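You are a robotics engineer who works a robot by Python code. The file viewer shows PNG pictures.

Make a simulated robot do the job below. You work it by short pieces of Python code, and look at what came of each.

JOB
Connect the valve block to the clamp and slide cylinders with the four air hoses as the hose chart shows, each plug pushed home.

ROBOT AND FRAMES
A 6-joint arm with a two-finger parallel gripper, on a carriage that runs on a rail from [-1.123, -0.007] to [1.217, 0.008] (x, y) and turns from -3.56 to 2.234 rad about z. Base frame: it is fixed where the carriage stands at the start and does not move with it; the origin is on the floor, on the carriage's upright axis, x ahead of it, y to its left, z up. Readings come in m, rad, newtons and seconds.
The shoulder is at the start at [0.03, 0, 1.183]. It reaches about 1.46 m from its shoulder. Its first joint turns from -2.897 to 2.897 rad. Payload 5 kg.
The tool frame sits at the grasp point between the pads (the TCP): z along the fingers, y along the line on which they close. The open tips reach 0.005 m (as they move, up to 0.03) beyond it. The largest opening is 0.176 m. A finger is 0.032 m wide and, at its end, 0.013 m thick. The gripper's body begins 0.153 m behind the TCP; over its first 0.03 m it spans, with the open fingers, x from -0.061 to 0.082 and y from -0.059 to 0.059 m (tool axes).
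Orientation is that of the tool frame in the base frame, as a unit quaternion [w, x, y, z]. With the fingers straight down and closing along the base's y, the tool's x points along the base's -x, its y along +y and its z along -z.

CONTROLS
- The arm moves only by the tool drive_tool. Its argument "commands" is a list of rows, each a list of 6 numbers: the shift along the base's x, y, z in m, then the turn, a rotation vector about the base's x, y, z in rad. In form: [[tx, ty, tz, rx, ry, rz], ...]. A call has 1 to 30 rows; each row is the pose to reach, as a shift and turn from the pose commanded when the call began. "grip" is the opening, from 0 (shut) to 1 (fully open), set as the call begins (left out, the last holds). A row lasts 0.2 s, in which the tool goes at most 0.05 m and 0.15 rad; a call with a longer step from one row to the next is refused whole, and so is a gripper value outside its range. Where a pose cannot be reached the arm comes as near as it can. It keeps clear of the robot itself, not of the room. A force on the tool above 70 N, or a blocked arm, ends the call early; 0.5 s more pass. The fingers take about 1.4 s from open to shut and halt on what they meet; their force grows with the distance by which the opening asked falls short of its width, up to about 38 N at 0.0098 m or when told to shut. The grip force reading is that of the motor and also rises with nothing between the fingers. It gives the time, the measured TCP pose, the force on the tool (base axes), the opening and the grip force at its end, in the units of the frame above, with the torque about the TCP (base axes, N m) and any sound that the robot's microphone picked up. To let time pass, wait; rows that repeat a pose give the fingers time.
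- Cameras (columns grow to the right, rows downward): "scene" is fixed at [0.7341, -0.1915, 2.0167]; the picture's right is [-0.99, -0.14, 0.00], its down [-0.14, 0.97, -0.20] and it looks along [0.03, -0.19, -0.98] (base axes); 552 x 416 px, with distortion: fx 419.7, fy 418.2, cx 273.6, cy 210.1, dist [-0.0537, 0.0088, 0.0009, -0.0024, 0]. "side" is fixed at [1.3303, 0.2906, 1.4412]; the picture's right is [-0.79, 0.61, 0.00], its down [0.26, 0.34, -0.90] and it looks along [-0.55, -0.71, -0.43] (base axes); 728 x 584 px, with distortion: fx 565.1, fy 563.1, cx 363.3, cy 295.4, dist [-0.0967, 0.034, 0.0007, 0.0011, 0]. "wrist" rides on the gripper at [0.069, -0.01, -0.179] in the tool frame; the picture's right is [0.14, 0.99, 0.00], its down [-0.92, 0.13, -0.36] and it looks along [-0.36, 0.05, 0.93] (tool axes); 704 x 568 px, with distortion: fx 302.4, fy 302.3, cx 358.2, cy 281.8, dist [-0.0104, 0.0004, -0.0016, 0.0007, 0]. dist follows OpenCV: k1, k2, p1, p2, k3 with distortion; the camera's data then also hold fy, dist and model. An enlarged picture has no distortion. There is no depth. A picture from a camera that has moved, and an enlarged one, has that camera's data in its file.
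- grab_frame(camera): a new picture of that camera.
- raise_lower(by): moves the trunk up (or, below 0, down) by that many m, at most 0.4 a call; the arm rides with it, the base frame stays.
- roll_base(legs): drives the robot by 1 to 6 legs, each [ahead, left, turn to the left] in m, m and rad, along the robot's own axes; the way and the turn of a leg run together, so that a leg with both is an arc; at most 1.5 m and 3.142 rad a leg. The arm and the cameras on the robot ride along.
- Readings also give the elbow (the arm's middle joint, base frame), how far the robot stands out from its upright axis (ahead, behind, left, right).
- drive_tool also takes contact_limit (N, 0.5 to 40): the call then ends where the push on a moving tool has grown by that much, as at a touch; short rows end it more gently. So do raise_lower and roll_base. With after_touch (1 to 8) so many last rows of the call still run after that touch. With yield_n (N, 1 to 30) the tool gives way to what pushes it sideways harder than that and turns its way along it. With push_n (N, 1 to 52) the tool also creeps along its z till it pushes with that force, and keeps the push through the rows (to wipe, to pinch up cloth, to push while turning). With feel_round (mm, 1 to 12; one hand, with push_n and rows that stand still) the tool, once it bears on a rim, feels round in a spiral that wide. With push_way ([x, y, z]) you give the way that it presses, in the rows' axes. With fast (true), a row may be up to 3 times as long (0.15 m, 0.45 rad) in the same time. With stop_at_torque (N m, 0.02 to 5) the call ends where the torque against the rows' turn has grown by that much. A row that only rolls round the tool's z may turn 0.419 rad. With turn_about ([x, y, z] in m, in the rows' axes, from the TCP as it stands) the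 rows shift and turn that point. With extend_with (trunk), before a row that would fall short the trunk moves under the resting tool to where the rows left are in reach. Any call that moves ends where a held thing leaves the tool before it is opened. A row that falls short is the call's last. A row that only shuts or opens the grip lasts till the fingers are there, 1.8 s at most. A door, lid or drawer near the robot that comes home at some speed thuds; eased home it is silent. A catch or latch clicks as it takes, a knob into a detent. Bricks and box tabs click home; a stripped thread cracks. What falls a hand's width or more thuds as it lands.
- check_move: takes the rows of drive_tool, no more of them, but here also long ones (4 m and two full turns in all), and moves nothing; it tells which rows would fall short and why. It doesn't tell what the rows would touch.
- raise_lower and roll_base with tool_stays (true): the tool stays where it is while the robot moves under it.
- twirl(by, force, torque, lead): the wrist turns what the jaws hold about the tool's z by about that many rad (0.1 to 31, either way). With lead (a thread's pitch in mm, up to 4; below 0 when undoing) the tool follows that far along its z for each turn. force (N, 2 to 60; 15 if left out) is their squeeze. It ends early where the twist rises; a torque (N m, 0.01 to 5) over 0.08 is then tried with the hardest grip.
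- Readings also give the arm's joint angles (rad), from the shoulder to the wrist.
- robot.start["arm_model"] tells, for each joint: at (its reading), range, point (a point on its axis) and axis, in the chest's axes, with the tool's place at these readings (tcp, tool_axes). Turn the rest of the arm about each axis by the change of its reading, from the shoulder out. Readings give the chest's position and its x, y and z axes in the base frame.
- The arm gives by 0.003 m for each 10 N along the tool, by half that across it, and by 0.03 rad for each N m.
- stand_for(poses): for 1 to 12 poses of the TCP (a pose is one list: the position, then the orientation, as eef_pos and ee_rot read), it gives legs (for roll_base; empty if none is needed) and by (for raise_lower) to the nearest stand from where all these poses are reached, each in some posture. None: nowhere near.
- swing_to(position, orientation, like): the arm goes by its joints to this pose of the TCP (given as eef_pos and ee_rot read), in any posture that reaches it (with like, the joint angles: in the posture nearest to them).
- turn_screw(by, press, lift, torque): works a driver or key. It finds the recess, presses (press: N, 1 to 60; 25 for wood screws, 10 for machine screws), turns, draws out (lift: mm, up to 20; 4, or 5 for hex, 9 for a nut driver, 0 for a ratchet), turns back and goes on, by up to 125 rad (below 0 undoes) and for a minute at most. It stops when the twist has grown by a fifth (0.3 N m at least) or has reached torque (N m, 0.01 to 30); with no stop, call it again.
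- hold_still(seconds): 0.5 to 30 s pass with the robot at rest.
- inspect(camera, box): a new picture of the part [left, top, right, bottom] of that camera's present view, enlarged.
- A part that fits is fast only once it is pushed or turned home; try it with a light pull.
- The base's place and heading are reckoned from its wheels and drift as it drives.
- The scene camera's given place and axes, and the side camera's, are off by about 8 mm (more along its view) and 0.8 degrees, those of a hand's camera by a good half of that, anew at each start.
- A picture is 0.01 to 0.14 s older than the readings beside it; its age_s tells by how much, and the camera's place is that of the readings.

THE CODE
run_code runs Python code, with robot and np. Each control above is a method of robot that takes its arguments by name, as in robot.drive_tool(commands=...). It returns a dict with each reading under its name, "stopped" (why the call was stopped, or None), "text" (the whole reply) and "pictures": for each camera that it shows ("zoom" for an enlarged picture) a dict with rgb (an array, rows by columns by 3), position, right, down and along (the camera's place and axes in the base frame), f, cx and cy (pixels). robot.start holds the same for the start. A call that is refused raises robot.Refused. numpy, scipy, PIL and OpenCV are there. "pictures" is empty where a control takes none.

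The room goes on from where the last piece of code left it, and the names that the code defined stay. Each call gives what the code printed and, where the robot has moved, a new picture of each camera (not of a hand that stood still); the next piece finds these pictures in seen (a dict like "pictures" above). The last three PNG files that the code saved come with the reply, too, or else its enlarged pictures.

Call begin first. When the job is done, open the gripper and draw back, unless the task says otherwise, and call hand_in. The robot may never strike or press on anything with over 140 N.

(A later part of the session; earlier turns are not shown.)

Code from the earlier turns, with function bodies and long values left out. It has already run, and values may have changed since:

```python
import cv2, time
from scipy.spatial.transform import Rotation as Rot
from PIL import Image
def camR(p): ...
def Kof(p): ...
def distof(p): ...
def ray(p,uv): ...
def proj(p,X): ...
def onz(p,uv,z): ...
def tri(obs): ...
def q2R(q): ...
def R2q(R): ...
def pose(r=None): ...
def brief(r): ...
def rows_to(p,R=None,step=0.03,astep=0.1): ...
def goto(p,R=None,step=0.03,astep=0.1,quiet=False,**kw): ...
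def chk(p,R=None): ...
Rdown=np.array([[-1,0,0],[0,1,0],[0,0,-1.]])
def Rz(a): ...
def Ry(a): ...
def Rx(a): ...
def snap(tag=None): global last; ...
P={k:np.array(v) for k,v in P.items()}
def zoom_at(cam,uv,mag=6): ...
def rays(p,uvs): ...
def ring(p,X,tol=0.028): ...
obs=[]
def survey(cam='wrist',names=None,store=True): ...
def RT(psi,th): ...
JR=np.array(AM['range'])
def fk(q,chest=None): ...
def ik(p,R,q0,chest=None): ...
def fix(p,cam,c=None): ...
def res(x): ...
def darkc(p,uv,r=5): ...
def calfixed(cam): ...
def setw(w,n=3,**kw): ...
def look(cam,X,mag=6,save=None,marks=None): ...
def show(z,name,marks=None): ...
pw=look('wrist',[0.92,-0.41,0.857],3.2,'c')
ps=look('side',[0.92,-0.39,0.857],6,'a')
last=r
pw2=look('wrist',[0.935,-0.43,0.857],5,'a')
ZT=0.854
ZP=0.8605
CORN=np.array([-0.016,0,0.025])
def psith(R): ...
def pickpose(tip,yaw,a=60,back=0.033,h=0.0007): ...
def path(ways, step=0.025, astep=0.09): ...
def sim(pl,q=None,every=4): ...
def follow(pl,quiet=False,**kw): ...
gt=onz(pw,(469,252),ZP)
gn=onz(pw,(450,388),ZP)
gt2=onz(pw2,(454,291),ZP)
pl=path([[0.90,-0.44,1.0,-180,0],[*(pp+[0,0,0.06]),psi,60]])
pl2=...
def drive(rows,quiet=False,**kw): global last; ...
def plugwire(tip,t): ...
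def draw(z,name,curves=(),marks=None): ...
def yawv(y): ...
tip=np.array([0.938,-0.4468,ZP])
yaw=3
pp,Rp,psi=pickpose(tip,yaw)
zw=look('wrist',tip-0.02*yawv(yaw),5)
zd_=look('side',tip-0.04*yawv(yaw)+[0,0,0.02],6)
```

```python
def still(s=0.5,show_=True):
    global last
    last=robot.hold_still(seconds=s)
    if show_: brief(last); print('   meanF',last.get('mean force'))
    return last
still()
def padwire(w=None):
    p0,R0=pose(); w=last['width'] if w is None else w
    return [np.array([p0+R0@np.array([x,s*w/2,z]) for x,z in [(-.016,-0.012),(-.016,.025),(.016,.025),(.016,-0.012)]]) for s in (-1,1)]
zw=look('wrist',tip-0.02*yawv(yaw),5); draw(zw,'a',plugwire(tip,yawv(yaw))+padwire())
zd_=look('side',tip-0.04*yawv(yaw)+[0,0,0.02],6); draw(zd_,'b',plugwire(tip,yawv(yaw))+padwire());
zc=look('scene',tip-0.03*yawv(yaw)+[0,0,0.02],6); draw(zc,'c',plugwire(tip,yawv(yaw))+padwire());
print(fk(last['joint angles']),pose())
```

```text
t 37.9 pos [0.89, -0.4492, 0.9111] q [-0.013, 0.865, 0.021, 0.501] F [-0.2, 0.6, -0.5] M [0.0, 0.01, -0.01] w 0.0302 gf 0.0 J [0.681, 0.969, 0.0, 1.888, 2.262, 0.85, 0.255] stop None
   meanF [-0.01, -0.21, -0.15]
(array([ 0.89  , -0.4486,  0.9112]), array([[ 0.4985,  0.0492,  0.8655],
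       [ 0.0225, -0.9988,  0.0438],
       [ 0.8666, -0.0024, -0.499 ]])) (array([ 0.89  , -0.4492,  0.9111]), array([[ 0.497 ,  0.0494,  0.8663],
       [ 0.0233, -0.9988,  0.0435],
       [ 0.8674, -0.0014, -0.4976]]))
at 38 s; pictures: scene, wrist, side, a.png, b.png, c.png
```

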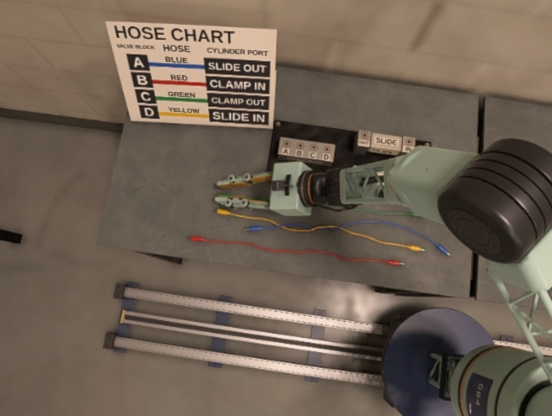

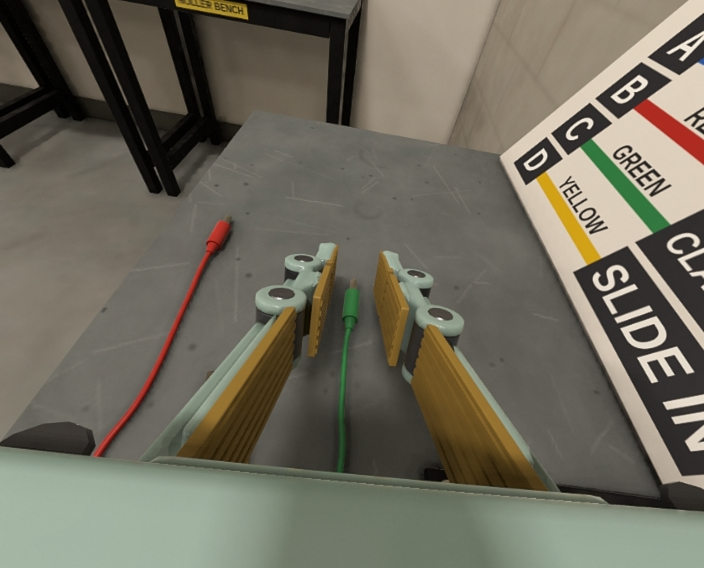

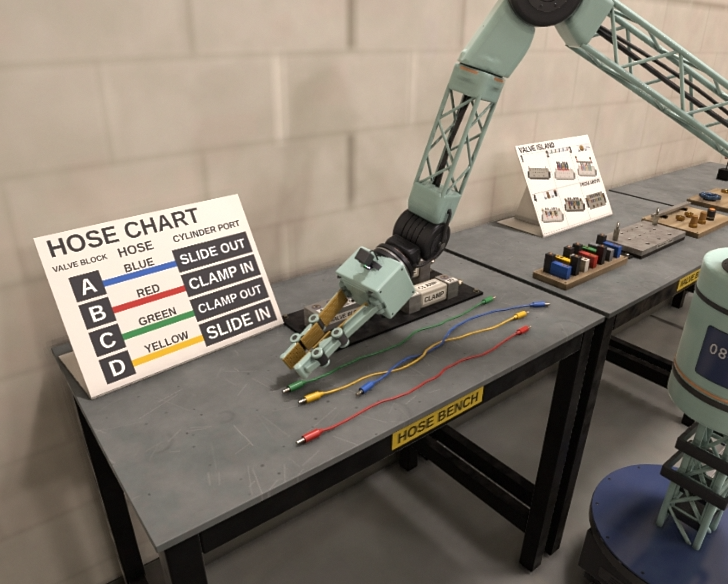

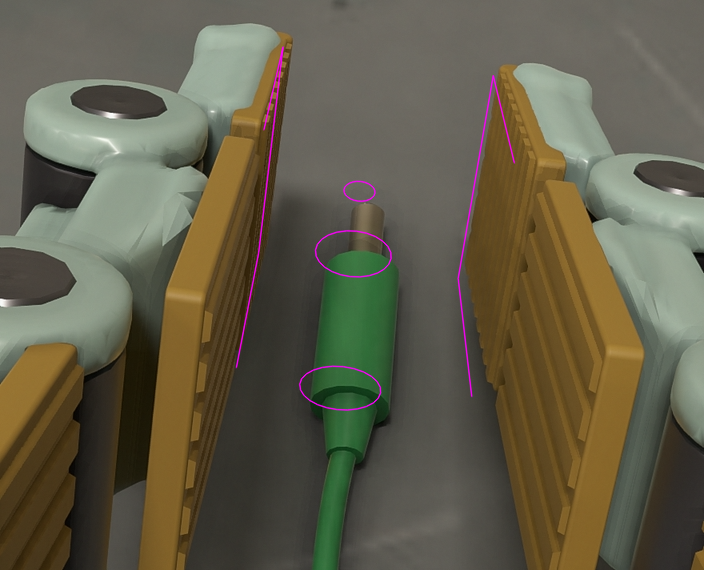

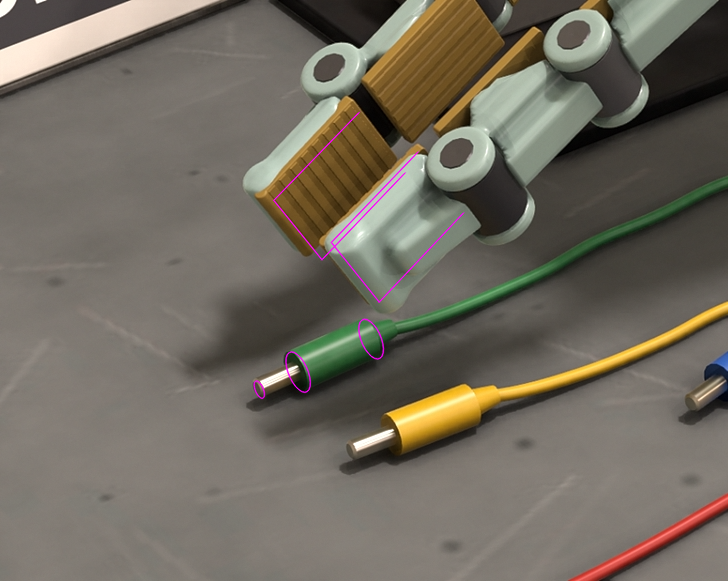

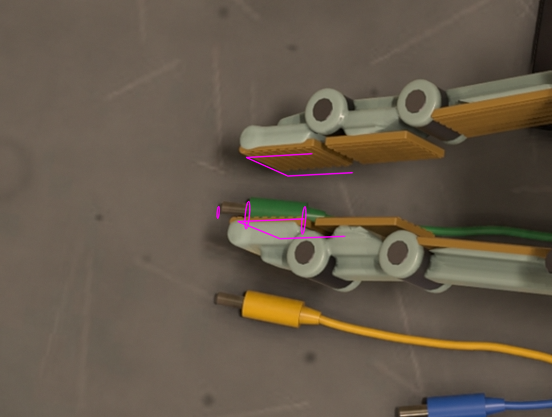

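```python
def line(d,step=0.002,**kw):
    d=np.array(d,float); n=int(np.clip(np.ceil(np.linalg.norm(d)/step),1,30))
    return drive([np.r_[d*(i+1)/n,0,0,0] for i in range(n)],**kw)
line([-0.002,0.001,-0.02],0.01)
line([0,0,-0.016],0.001,contact_limit=2.5)
still()
zw=look('wrist',tip-0.02*yawv(yaw),5); draw(zw,'a',plugwire(tip,yawv(yaw))+padwire())
zd_=look('side',tip-0.04*yawv(yaw)+[0,0,0.02],6); draw(zd_,'b',plugwire(tip,yawv(yaw))+padwire());
zc=look('scene',tip-0.03*yawv(yaw)+[0,0,0.02],6); draw(zc,'c',plugwire(tip,yawv(yaw))+padwire());
```

```text
t 38.9 pos [0.8892, -0.4496, 0.8933] q [-0.013, 0.865, 0.021, 0.501] F [-1.0, -0.2, 0.2] M [0.01, 0.02, 0.03] w 0.0302 gf 0.1 J [0.682, 0.997, 0.0, 1.883, 2.276, 0.866, 0.232] stop None
t 42.6 pos [0.8891, -0.4477, 0.8777] q [-0.013, 0.865, 0.02, 0.501] F [0.5, 0.2, 0.3] M [-0.01, -0.04, -0.04] w 0.0302 gf 0.0 J [0.681, 1.016, 0.0, 1.88, 2.286, 0.874, 0.216] stop stopped in row 16: the force on the tool changed by as much as was asked; the commanded pose now lies on the row's line, as far along as the tool got
  >> ["stopped in row 16: the force on the tool changed by as much as was asked; the commanded pose now lies on the row's line, as far along as the tool got"]
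t 43.1 pos [0.8891, -0.4477, 0.8777] q [-0.013, 0.865, 0.02, 0.501] F [0.3, -1.1, 0.3] M [-0.02, 0.01, 0.0] w 0.0302 gf 0.1 J [0.681, 1.016, 0.0, 1.88, 2.288, 0.874, 0.216] stop None
   meanF [0.22, -0.12, 0.14]
at 43 s; pictures: scene, wrist, side, a.png, b.png, c.png
```

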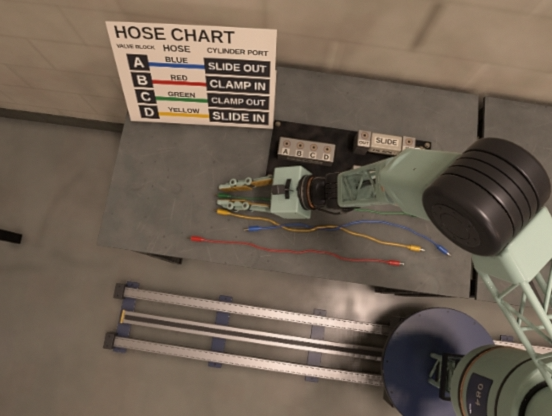

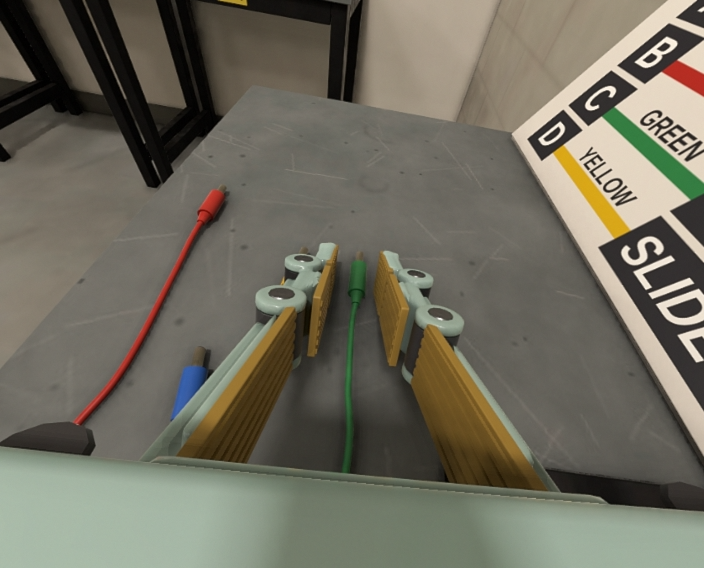

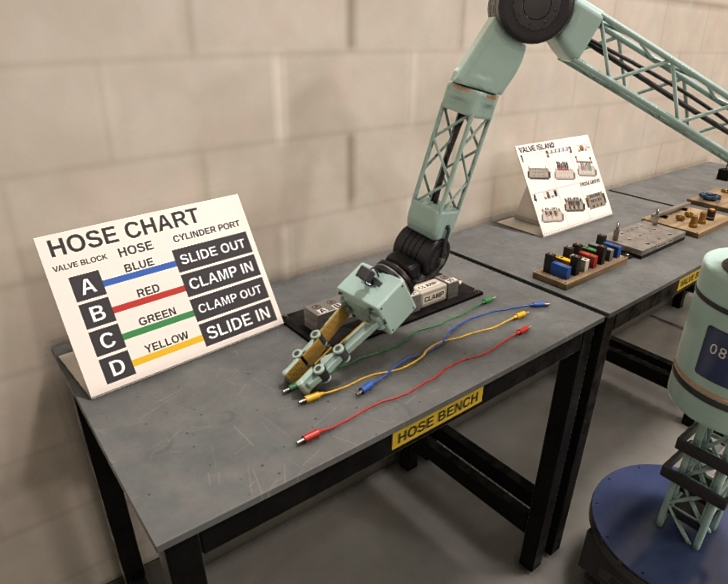

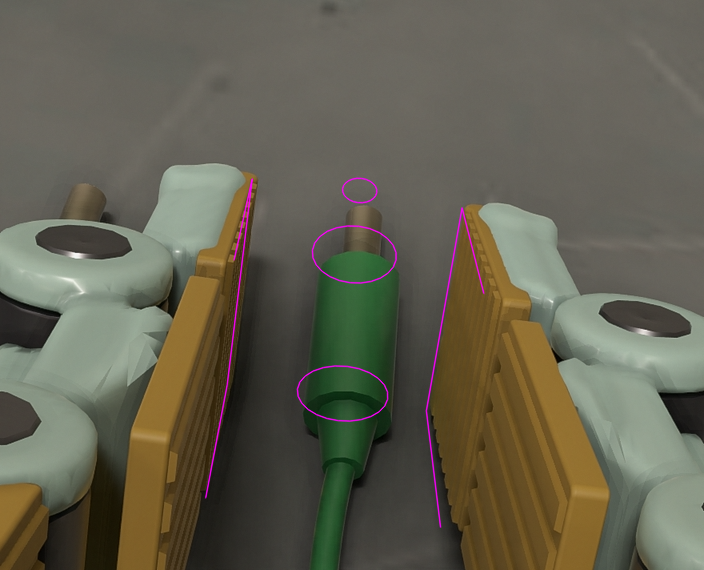

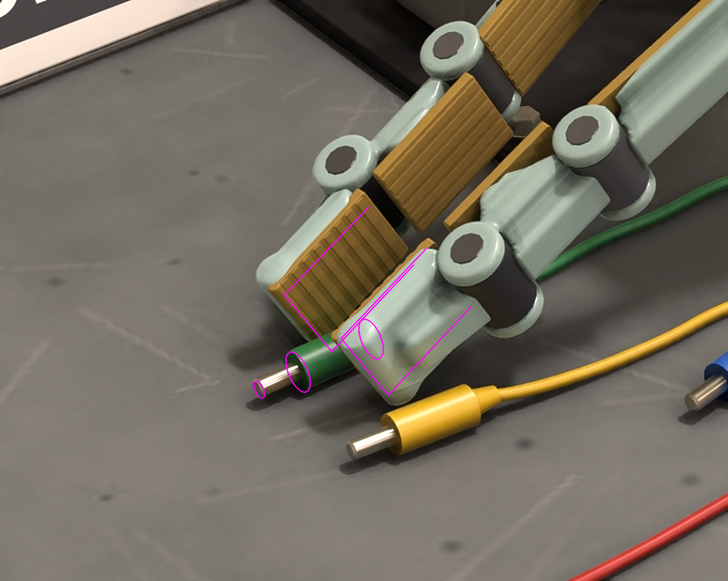

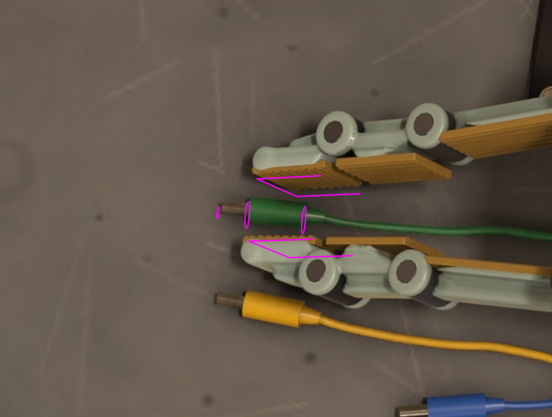

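```python
# nominal camera mount, to get a finer tool pose from the wrist picture data
Ms=[(ps_[1].T@(np.array(zz['position'])-ps_[0]), ps_[1].T@camR(zz)) for cam,zz,k,uv,ps_ in obs if cam=='wrist']
MT=np.mean([m[0] for m in Ms],0); MR=Rot.from_matrix([m[1] for m in Ms]).mean().as_matrix(); print(MT,np.std([m[0] for m in Ms],0))
extra_obs=[('gp',zw,zd_,zc,pose(),last['joint angles'])]
drive([[0.001,-0.0005,0.0005,0,0,0]]*2)
drive([[0]*6]*3,grip=0.0)
still()
line([0,0,0.03],0.005)
still()
p0,R0=pose(); c=p0+R0@[0,0,0.035]
zw=look('wrist',c,6); draw(zw,'a',padwire())
zd_=look('side',c,6); draw(zd_,'b',padwire());
```

```text
[ 0.0686 -0.0086 -0.1792] [0.0011 0.0011 0.0007]
t 43.6 pos [0.89, -0.4491, 0.8783] q [-0.013, 0.865, 0.021, 0.501] F [-0.5, -0.3, 1.0] M [0.0, -0.03, 0.06] w 0.0302 gf 0.1 J [0.681, 1.016, 0.0, 1.876, 2.285, 0.873, 0.22] stop None
t 44.8 pos [0.8899, -0.449, 0.8783] q [-0.013, 0.865, 0.021, 0.501] F [0.1, -0.9, 0.0] M [0.02, -0.01, 0.03] w 0.0128 gf 37.1 J [0.681, 1.016, 0.0, 1.876, 2.285, 0.873, 0.22] stop None
  >> ['mean force: [-0.16, 0.18, -0.1]']
t 45.3 pos [0.8899, -0.449, 0.8783] q [-0.013, 0.865, 0.021, 0.501] F [-0.3, 0.6, -1.0] M [0.02, -0.03, -0.03] w 0.0128 gf 37.6 J [0.681, 1.016, 0.0, 1.876, 2.285, 0.873, 0.22] stop None
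   meanF [-0.03, 0.18, -0.16]
t 46.9 pos [0.8894, -0.4468, 0.9092] q [-0.013, 0.866, 0.021, 0.5] F [-1.0, 1.1, -0.2] M [0.01, 0.08, 0.02] w 0.0128 gf 37.5 J [0.679, 0.97, 0.0, 1.888, 2.265, 0.85, 0.253] stop None
t 47.4 pos [0.8895, -0.447, 0.9093] q [-0.013, 0.865, 0.021, 0.501] F [0.0, 0.1, 0.2] M [0.01, -0.01, -0.03] w 0.0128 gf 37.9 J [0.679, 0.972, 0.0, 1.888, 2.265, 0.852, 0.251] stop None
   meanF [-0.08, -0.01, -0.09]
at 47 s; pictures: scene, wrist, side, a.png, b.png
```

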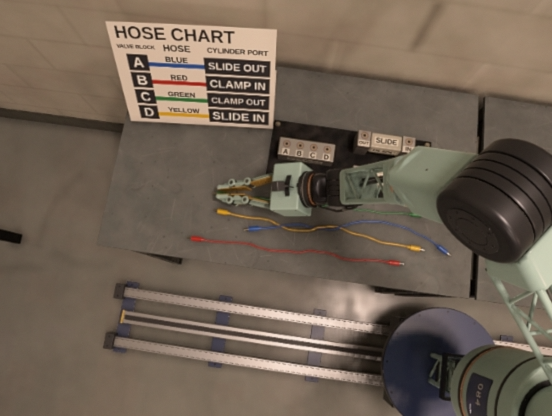

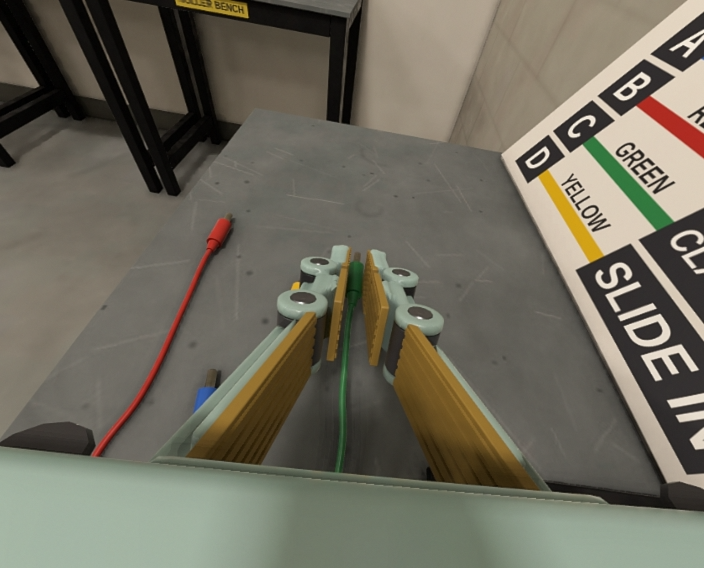

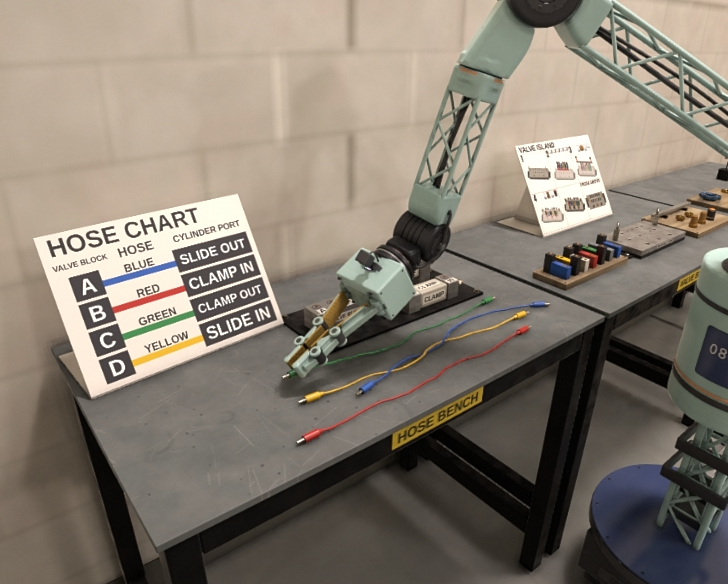

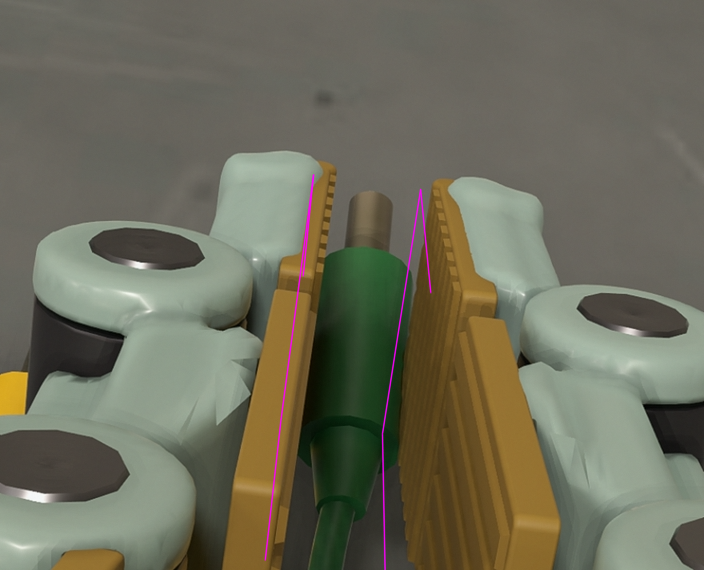

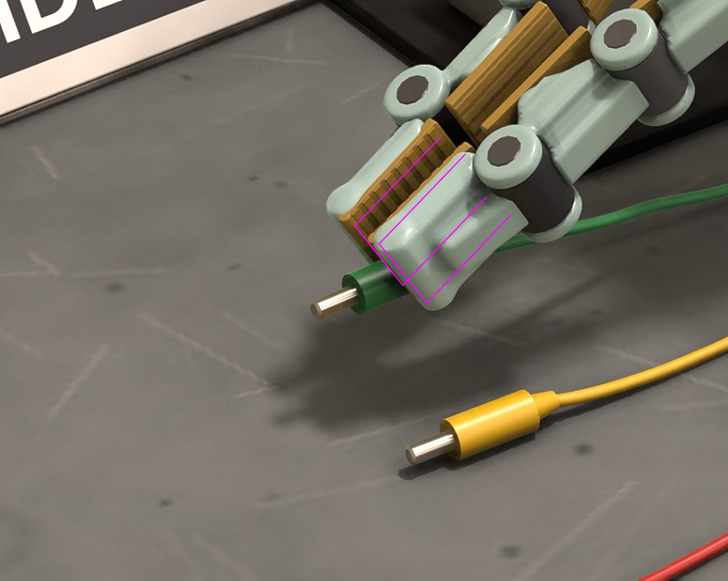

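```python
def campose():
    w=robot.grab_frame(camera='wrist')['pictures']['wrist']; R=camR(w)@MR.T; return np.array(w['position'])-R@MT,R
print(campose()[0],pose()[0],fk(last['joint angles'])[0])
TIP=np.array([0.005,0,0.050])
Ri=RT(-90,-30); ph=P['C']+[0,0,0.05]-Ri@TIP; print(ph)
pl=path([[0.875,-0.45,0.97,-177,60],[0.84,-0.45,1.0,-170,45],[0.74,-0.50,1.02,-130,0],[ph[0],ph[1]+0.01,1.02,-90,-30],[*ph,-90,-30]],astep=0.07); sim(pl,every=0)
follow(pl); still()
print(campose()[0],pose()[0],fk(last['joint angles'])[0])
c=P['C']+[0,0,0.03]
zw=look('wrist',c,3); draw(zw,'a',marks=[P['C']])
zd_=look('side',c,6); draw(zd_,'b',marks=[P['C']]);
```

```text
[ 0.8923 -0.4478  0.9099] [ 0.8895 -0.447   0.9093] [ 0.8907 -0.4469  0.9091]
[ 0.6776 -0.5937  1.0032]
ok True max step 0.17 end [ 0.5832  0.7195  0.      1.7903 -0.9644  0.5327  1.8128]
t 56.0 pos [0.6784, -0.5934, 1.0024] q [0.182, 0.683, 0.683, -0.185] F [-0.9, 0.9, 0.8] M [-0.09, -0.07, 0.01] w 0.0128 gf 37.6 J [0.581, 0.723, 0.0, 1.789, -0.969, 0.538, 1.819] stop None
t 56.5 pos [0.6782, -0.5937, 1.0022] q [0.183, 0.683, 0.683, -0.186] F [-1.0, 1.5, -0.5] M [-0.01, -0.01, 0.01] w 0.0128 gf 37.9 J [0.579, 0.723, 0.0, 1.791, -0.974, 0.538, 1.824] stop None
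   meanF [-0.01, 0.12, 0.21]
[ 0.6769 -0.5946  1.0018] [ 0.6782 -0.5937  1.0022] [ 0.6778 -0.592   1.0008]
at 56 s; pictures: scene, wrist, side, a.png, b.png
```

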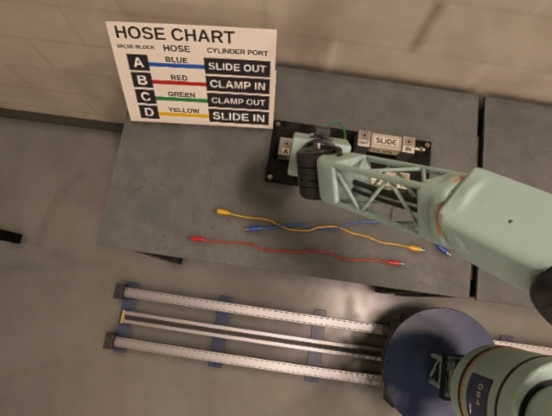

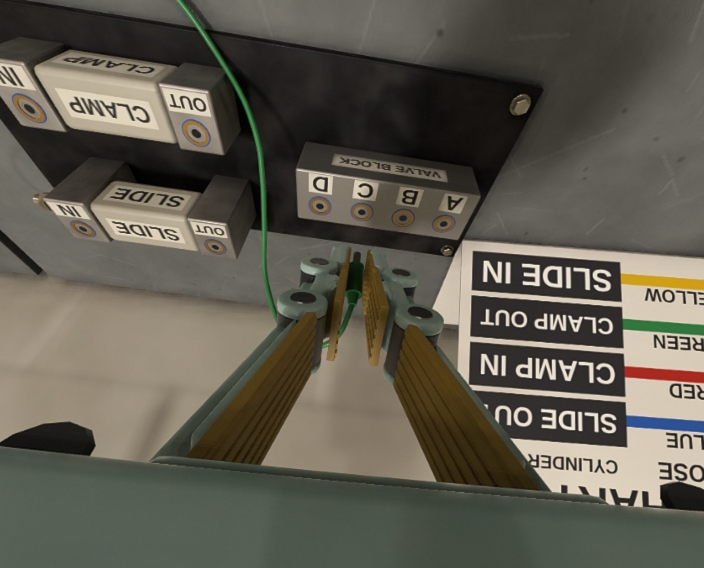

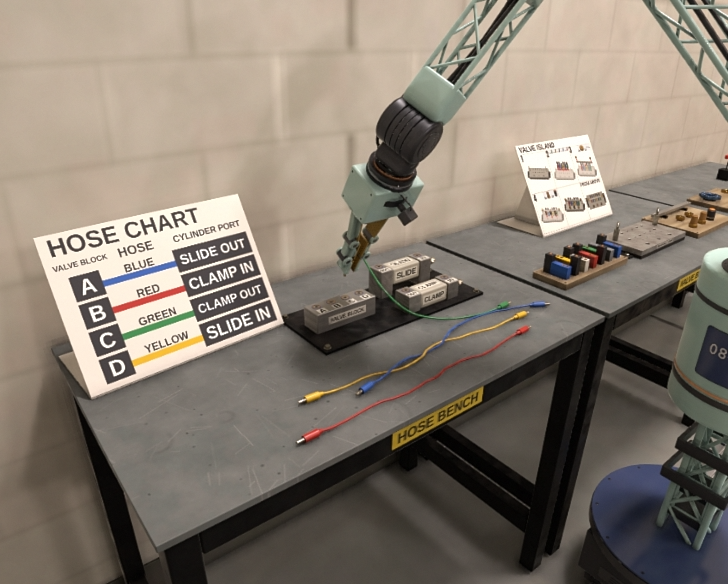

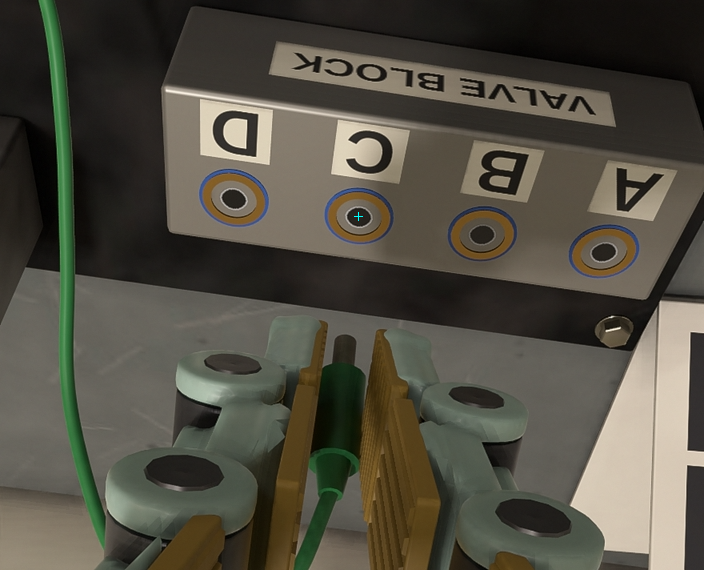

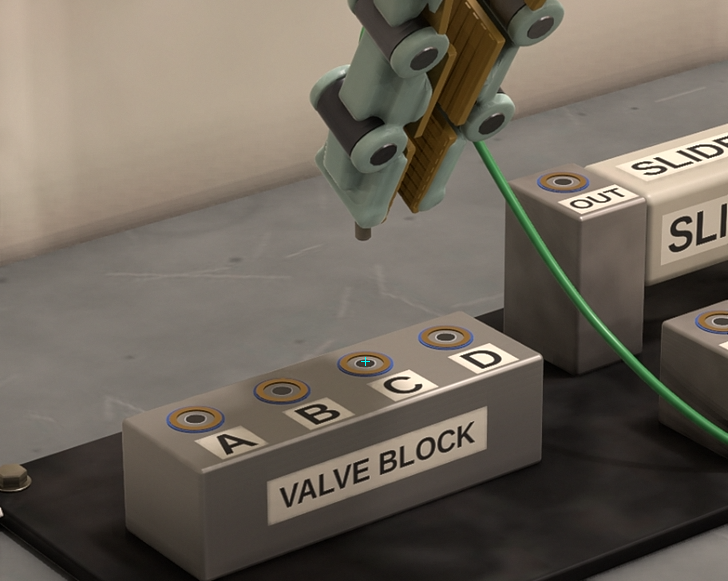

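```python
def anchor(z,X,uv):
    o,d=ray(z,uv); v=X-o; q=dict(z); q['position']=o+(v-d*(v@d)); return q
def holec(z,X,rmm=0.0042):
    uv=proj(z,X)[0]; dist=np.linalg.norm(X-z['position']); r=int(max(4,rmm/dist*z['f']))
    g=z['rgb'].astype(float).mean(2); u,v=uv
    for it in range(4):
        u0,v0=int(round(u)),int(round(v)); w=g[v0-r:v0+r+1,u0-r:u0+r+1]
        thr=(np.percentile(w,3)+np.percentile(w,75))/2-5
        n,lab,st,cen=cv2.connectedComponentsWithStats((w<thr).astype(np.uint8))
        if n<2: return uv
        j=1+np.argmax(st[1:,4]/(1+0.02*np.linalg.norm(cen[1:]-r,axis=1)**2)); u,v=u0-r+cen[j,0],v0-r+cen[j,1]
    return np.array([u,v])
def crop(z,c,half,k,curves=(),marks=(),grid=True):
    u,v=np.round(proj(z,c)[0]).astype(int); l,t=u-half[0],v-half[1]
    M=np.array([[k,0,-l*k],[0,k,-t*k]],float)
    im=cv2.warpAffine(z['rgb'],M,(2*half[0]*k,2*half[1]*k),flags=cv2.INTER_CUBIC)
    im=(255*(im/255.)**0.75).astype(np.uint8)
    for cv in curves:
        uv=(proj(z,cv)-[l,t])*k; cv2.polylines(im,[np.round(uv*16).astype(np.int32)],False,(255,0,255),1,cv2.LINE_AA,4)
    for m in marks:
        m=(proj(z,m)[0]-[l,t])*k; cv2.drawMarker(im,(int(round(m[0])),int(round(m[1]))),(0,255,255),cv2.MARKER_CROSS,11,1)
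    if grid:
        for x in range((l//20+1)*20,l+2*half[0],20):
            cv2.line(im,((x-l)*k,0),((x-l)*k,8),(255,255,0),1); cv2.putText(im,str(x),((x-l)*k-12,20),0,0.38,(255,255,0),1)
        for y in range((t//20+1)*20,t+2*half[1],20):
            cv2.line(im,(0,(y-t)*k),(8,(y-t)*k),(255,255,0),1); cv2.putText(im,str(y),(10,(y-t)*k+4),0,0.38,(255,255,0),1)
    return im
def measure(port,tipW,ref=None):
    global mw,ms
    X=P[port]; c=(X+tipW)/2
    mw=look('wrist',c,6); ms=look('side',c,6)
    Xr=P[ref or port]
    a=holec(mw,Xr); b=holec(ms,Xr); print('hole px off',a-proj(mw,Xr)[0],b-proj(ms,Xr)[0])
    mw=anchor(mw,Xr,a); ms=anchor(ms,Xr,b)
def overlay(port,tipW,t=(0,0,-1)):
    X=P[port]; c=(X+tipW)/2; cs=plugwire(tipW,t)
    Image.fromarray(crop(mw,c+[0,0,0.012],(110,200),2,cs,[X,tipW])).save('a.png')
    Image.fromarray(crop(ms,c,(60,60),6,cs[:2],[X,tipW])).save('b.png')
line([0,0,-0.033],0.008); still()
p0,R0=campose(); tw=p0+R0@TIP
measure('C',tw); overlay('C',tw); print(tw-P['C'])
```

```text
t 57.9 pos [0.6774, -0.5934, 0.9686] q [0.184, 0.682, 0.683, -0.187] F [0.1, 0.0, 0.0] M [-0.01, -0.05, -0.02] w 0.0128 gf 37.7 J [0.579, 0.761, 0.0, 1.801, -1.047, 0.513, 1.908] stop None
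t 58.4 pos [0.6794, -0.5934, 0.9677] q [0.183, 0.683, 0.682, -0.187] F [0.2, 0.4, 0.0] M [0.02, -0.04, 0.05] w 0.0128 gf 37.5 J [0.579, 0.761, 0.0, 1.799, -1.042, 0.513, 1.902] stop None
   meanF [0.03, -0.57, -0.15]
hole px off [ 4.1433 -4.0873] [0.0356 2.3406]
[-0.0003 -0.002   0.0148]
at 58 s; pictures: scene, wrist, side, a.png, b.png
```

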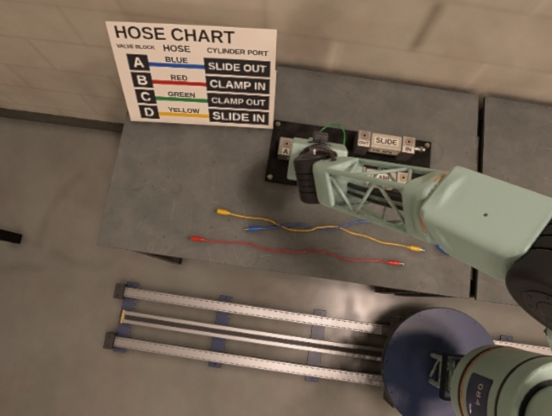

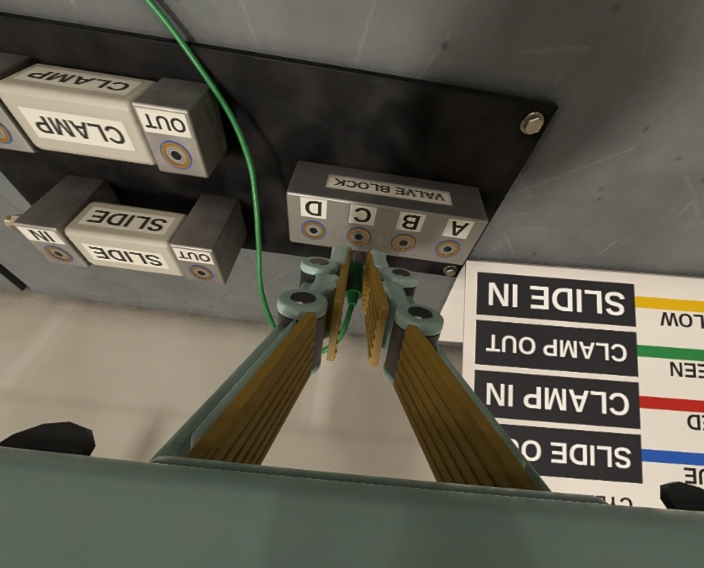

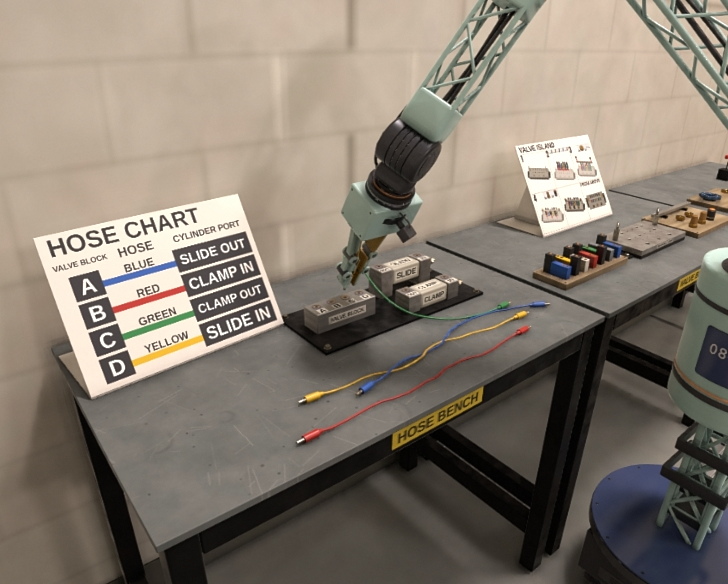

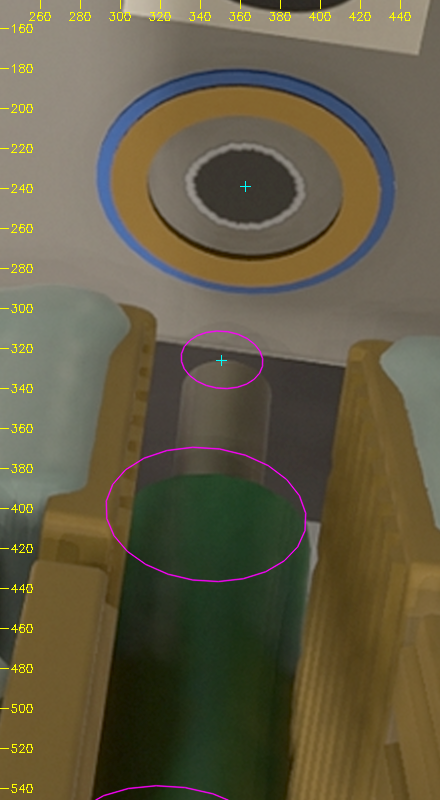

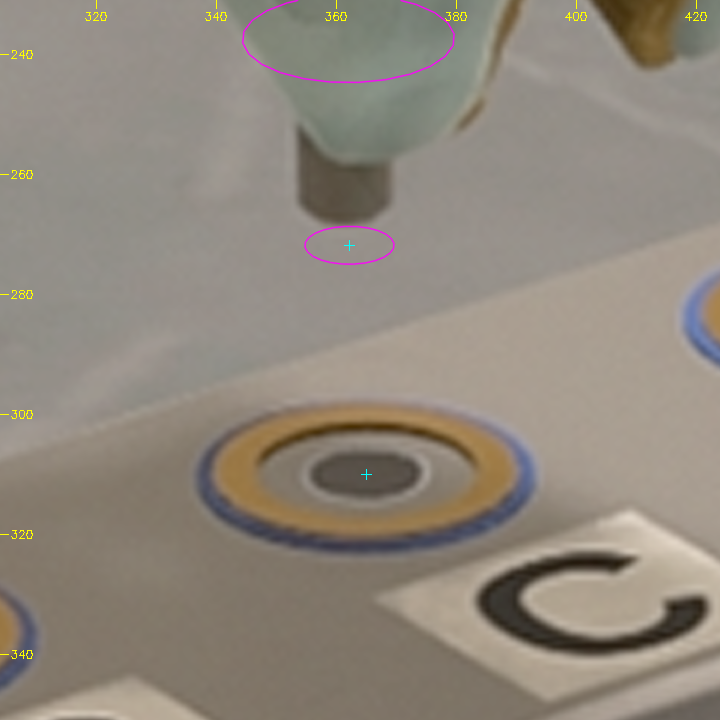

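```python
tw,e=tri([(mw,(353,340)),(ms,(361.3,265.3))]); print(tw-P['C'],e, 'tool',R0.T@(tw-p0))
overlay('C',tw)
Image.fromarray(draw(mw,None,plugwire(tw,[0,0,-1]))).save('c.png')
zz=look('wrist',tw+[0,0,0.02],6); zz['position']=mw['position']; draw(zz,'c',plugwire(tw,[0,0,-1]));
```

```text
[ 0.0002 -0.0018  0.0176] [0.0001, 0.0001] tool [0.0038 0.0005 0.0474]
at 58 s; pictures: a.png, b.png, c.png
```

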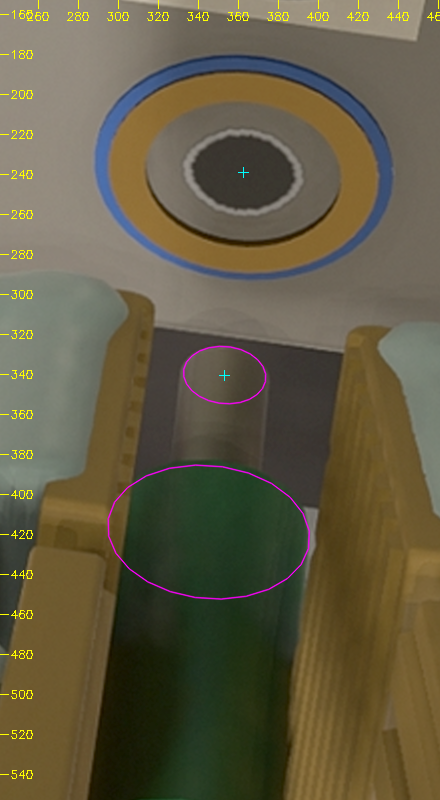

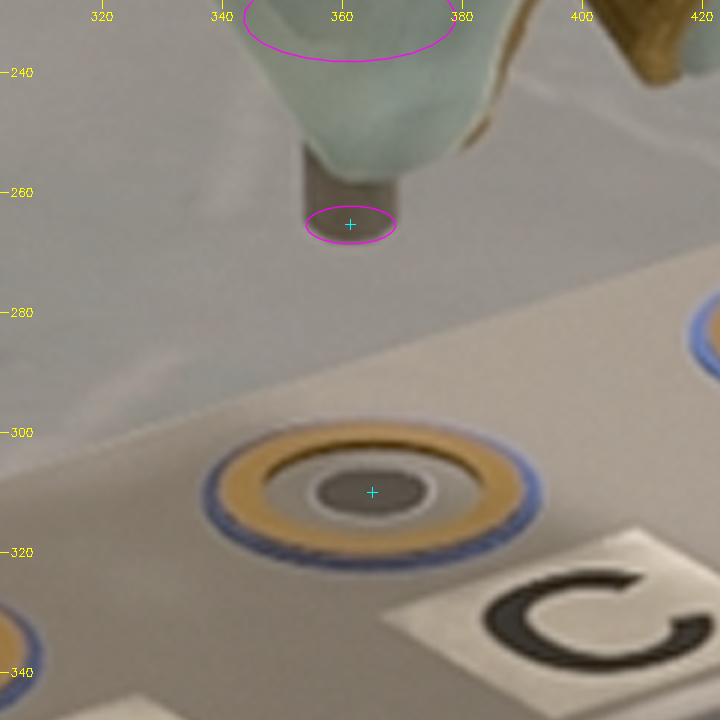

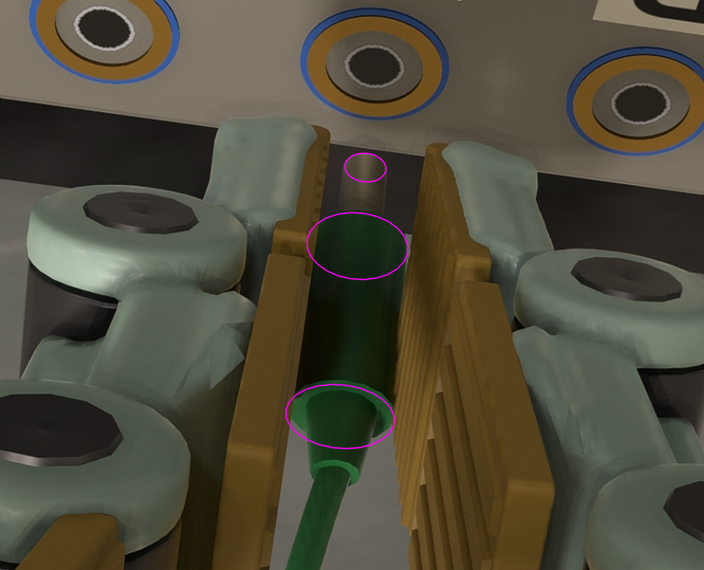

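```python
TIP=np.array([0.0038,0.0005,0.0474])
d=np.array([-0.0002,0.0018,-0.0135]); line(d,0.004); still()
tw=tw+d; measure('C',tw); overlay('C',tw); print(tw-P['C'])
```

```text
t 59.4 pos [0.6781, -0.5917, 0.9551] q [0.182, 0.683, 0.683, -0.186] F [0.0, -0.1, -0.5] M [0.01, 0.05, 0.0] w 0.0128 gf 37.5 J [0.579, 0.777, 0.0, 1.803, -1.073, 0.504, 1.939] stop None
t 59.9 pos [0.678, -0.5916, 0.9555] q [0.183, 0.683, 0.682, -0.187] F [0.6, 0.6, -0.6] M [0.0, 0.0, 0.0] w 0.0128 gf 37.7 J [0.579, 0.777, 0.0, 1.803, -1.072, 0.504, 1.937] stop None
   meanF [0.15, -0.03, 0.19]
hole px off [ 9.7398 -5.7951] [-0.1962  2.2662]
[0.     0.     0.0041]
at 60 s; pictures: scene, wrist, side, a.png, b.png
```

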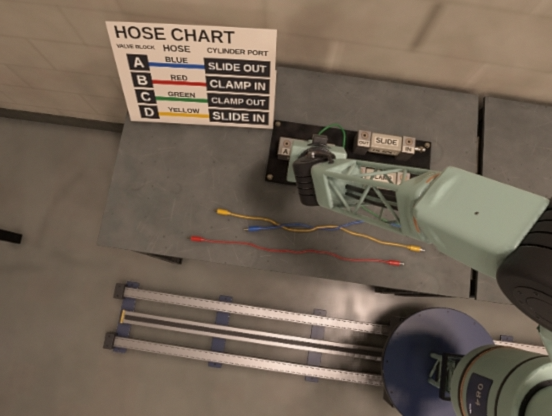

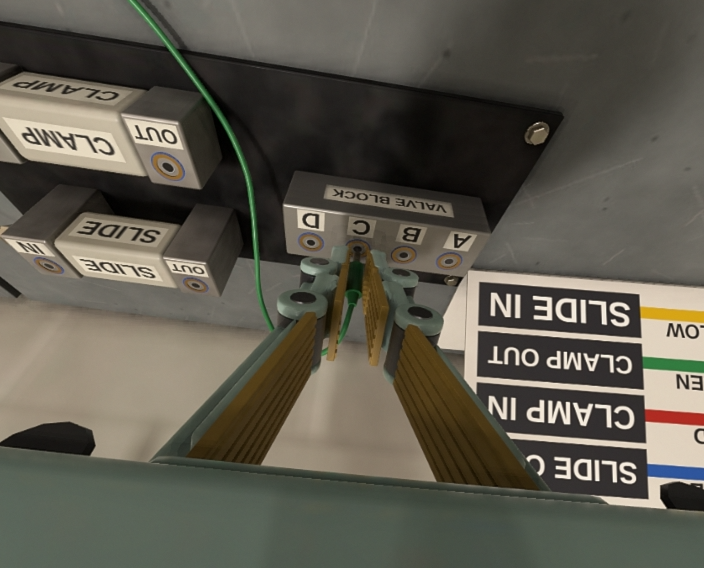

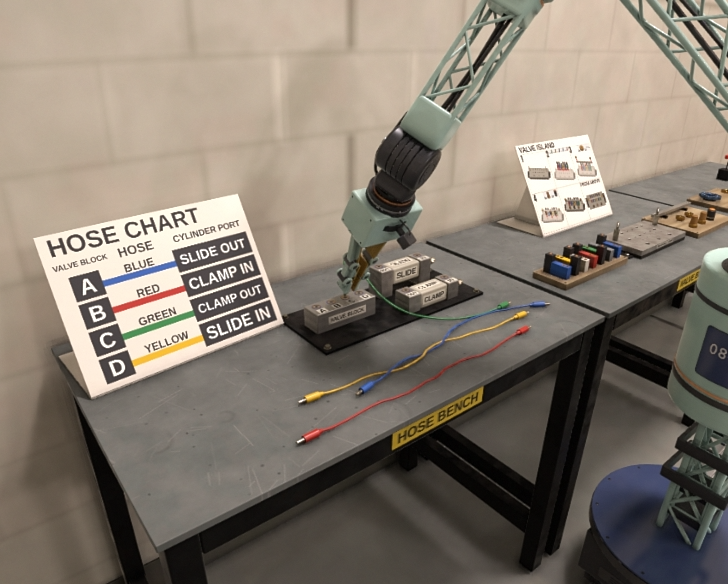

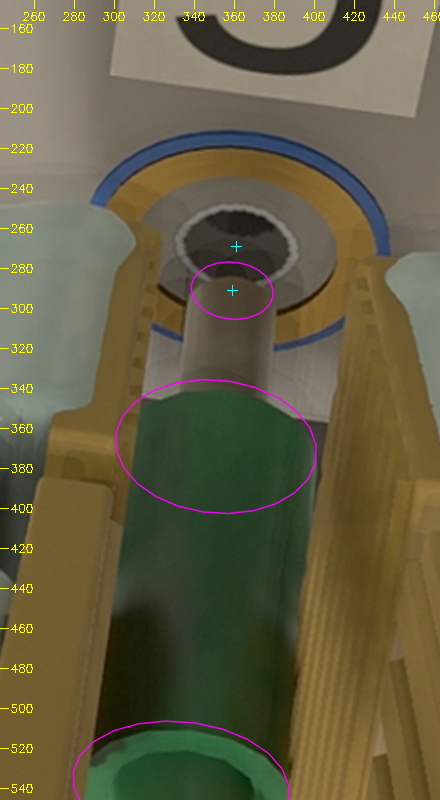

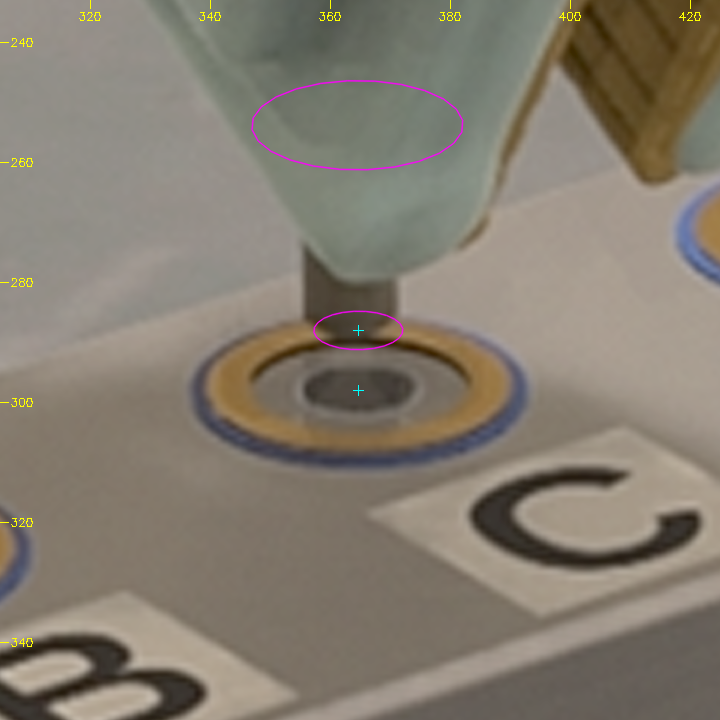

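```python
tw,e=tri([(mw,(358.5,297.3)),(ms,(363.4,286.8))]); off=tw-P['C']; print(off,e)
drive([[-off[0],-off[1],0,0,0,0]]*2); still()
z0=fk(last['joint angles'])[0]
r=line([0,0,-0.011],0.001,contact_limit=5); still()
print('moved',fk(last['joint angles'])[0]-z0)
def peek(port):
    global pw_,ps_
    X=P[port]
    pw_=look('wrist',X+[0,0,0.015],6); draw(pw_,'a'); ps_=look('side',X+[0,0,0.015],6); draw(ps_,'b')
peek('C')
```

```text
[ 0.0001 -0.0008  0.0044] [0.0001, 0.0001]
t 60.4 pos [0.677, -0.5911, 0.9545] q [0.183, 0.683, 0.682, -0.187] F [-0.8, 0.5, -0.1] M [0.0, -0.03, -0.02] w 0.0128 gf 37.6 J [0.578, 0.777, 0.0, 1.805, -1.075, 0.503, 1.943] stop None
t 60.9 pos [0.677, -0.591, 0.9544] q [0.183, 0.683, 0.682, -0.187] F [-0.2, -0.2, 0.6] M [0.04, -0.01, -0.03] w 0.0128 gf 37.5 J [0.578, 0.777, 0.0, 1.805, -1.073, 0.504, 1.941] stop None
   meanF [0.22, 0.09, -0.16]
t 63.9 pos [0.6791, -0.5924, 0.9463] q [0.179, 0.684, 0.682, -0.185] F [-0.6, -1.1, -1.6] M [-0.09, -0.12, 0.05] w 0.0128 gf 37.6 J [0.579, 0.789, 0.0, 1.801, -1.073, 0.501, 1.944] stop stopped in row 11: the force on the tool changed by as much as was asked; the commanded pose now lies on the row's line, as far along as the tool got
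  >> ["stopped in row 11: the force on the tool changed by as much as was asked; the commanded pose now lies on the row's line, as far along as the tool got"]
t 64.4 pos [0.6789, -0.592, 0.9463] q [0.184, 0.683, 0.682, -0.186] F [-1.9, 0.2, -1.4] M [-0.22, -0.21, 0.11] w 0.0128 gf 38.0 J [0.578, 0.789, 0.0, 1.808, -1.105, 0.496, 1.976] stop None
   meanF [-0.42, -0.78, -1.59]
moved [ 0.0004 -0.0005 -0.0097]
at 64 s; pictures: scene, wrist, side, a.png, b.png
```

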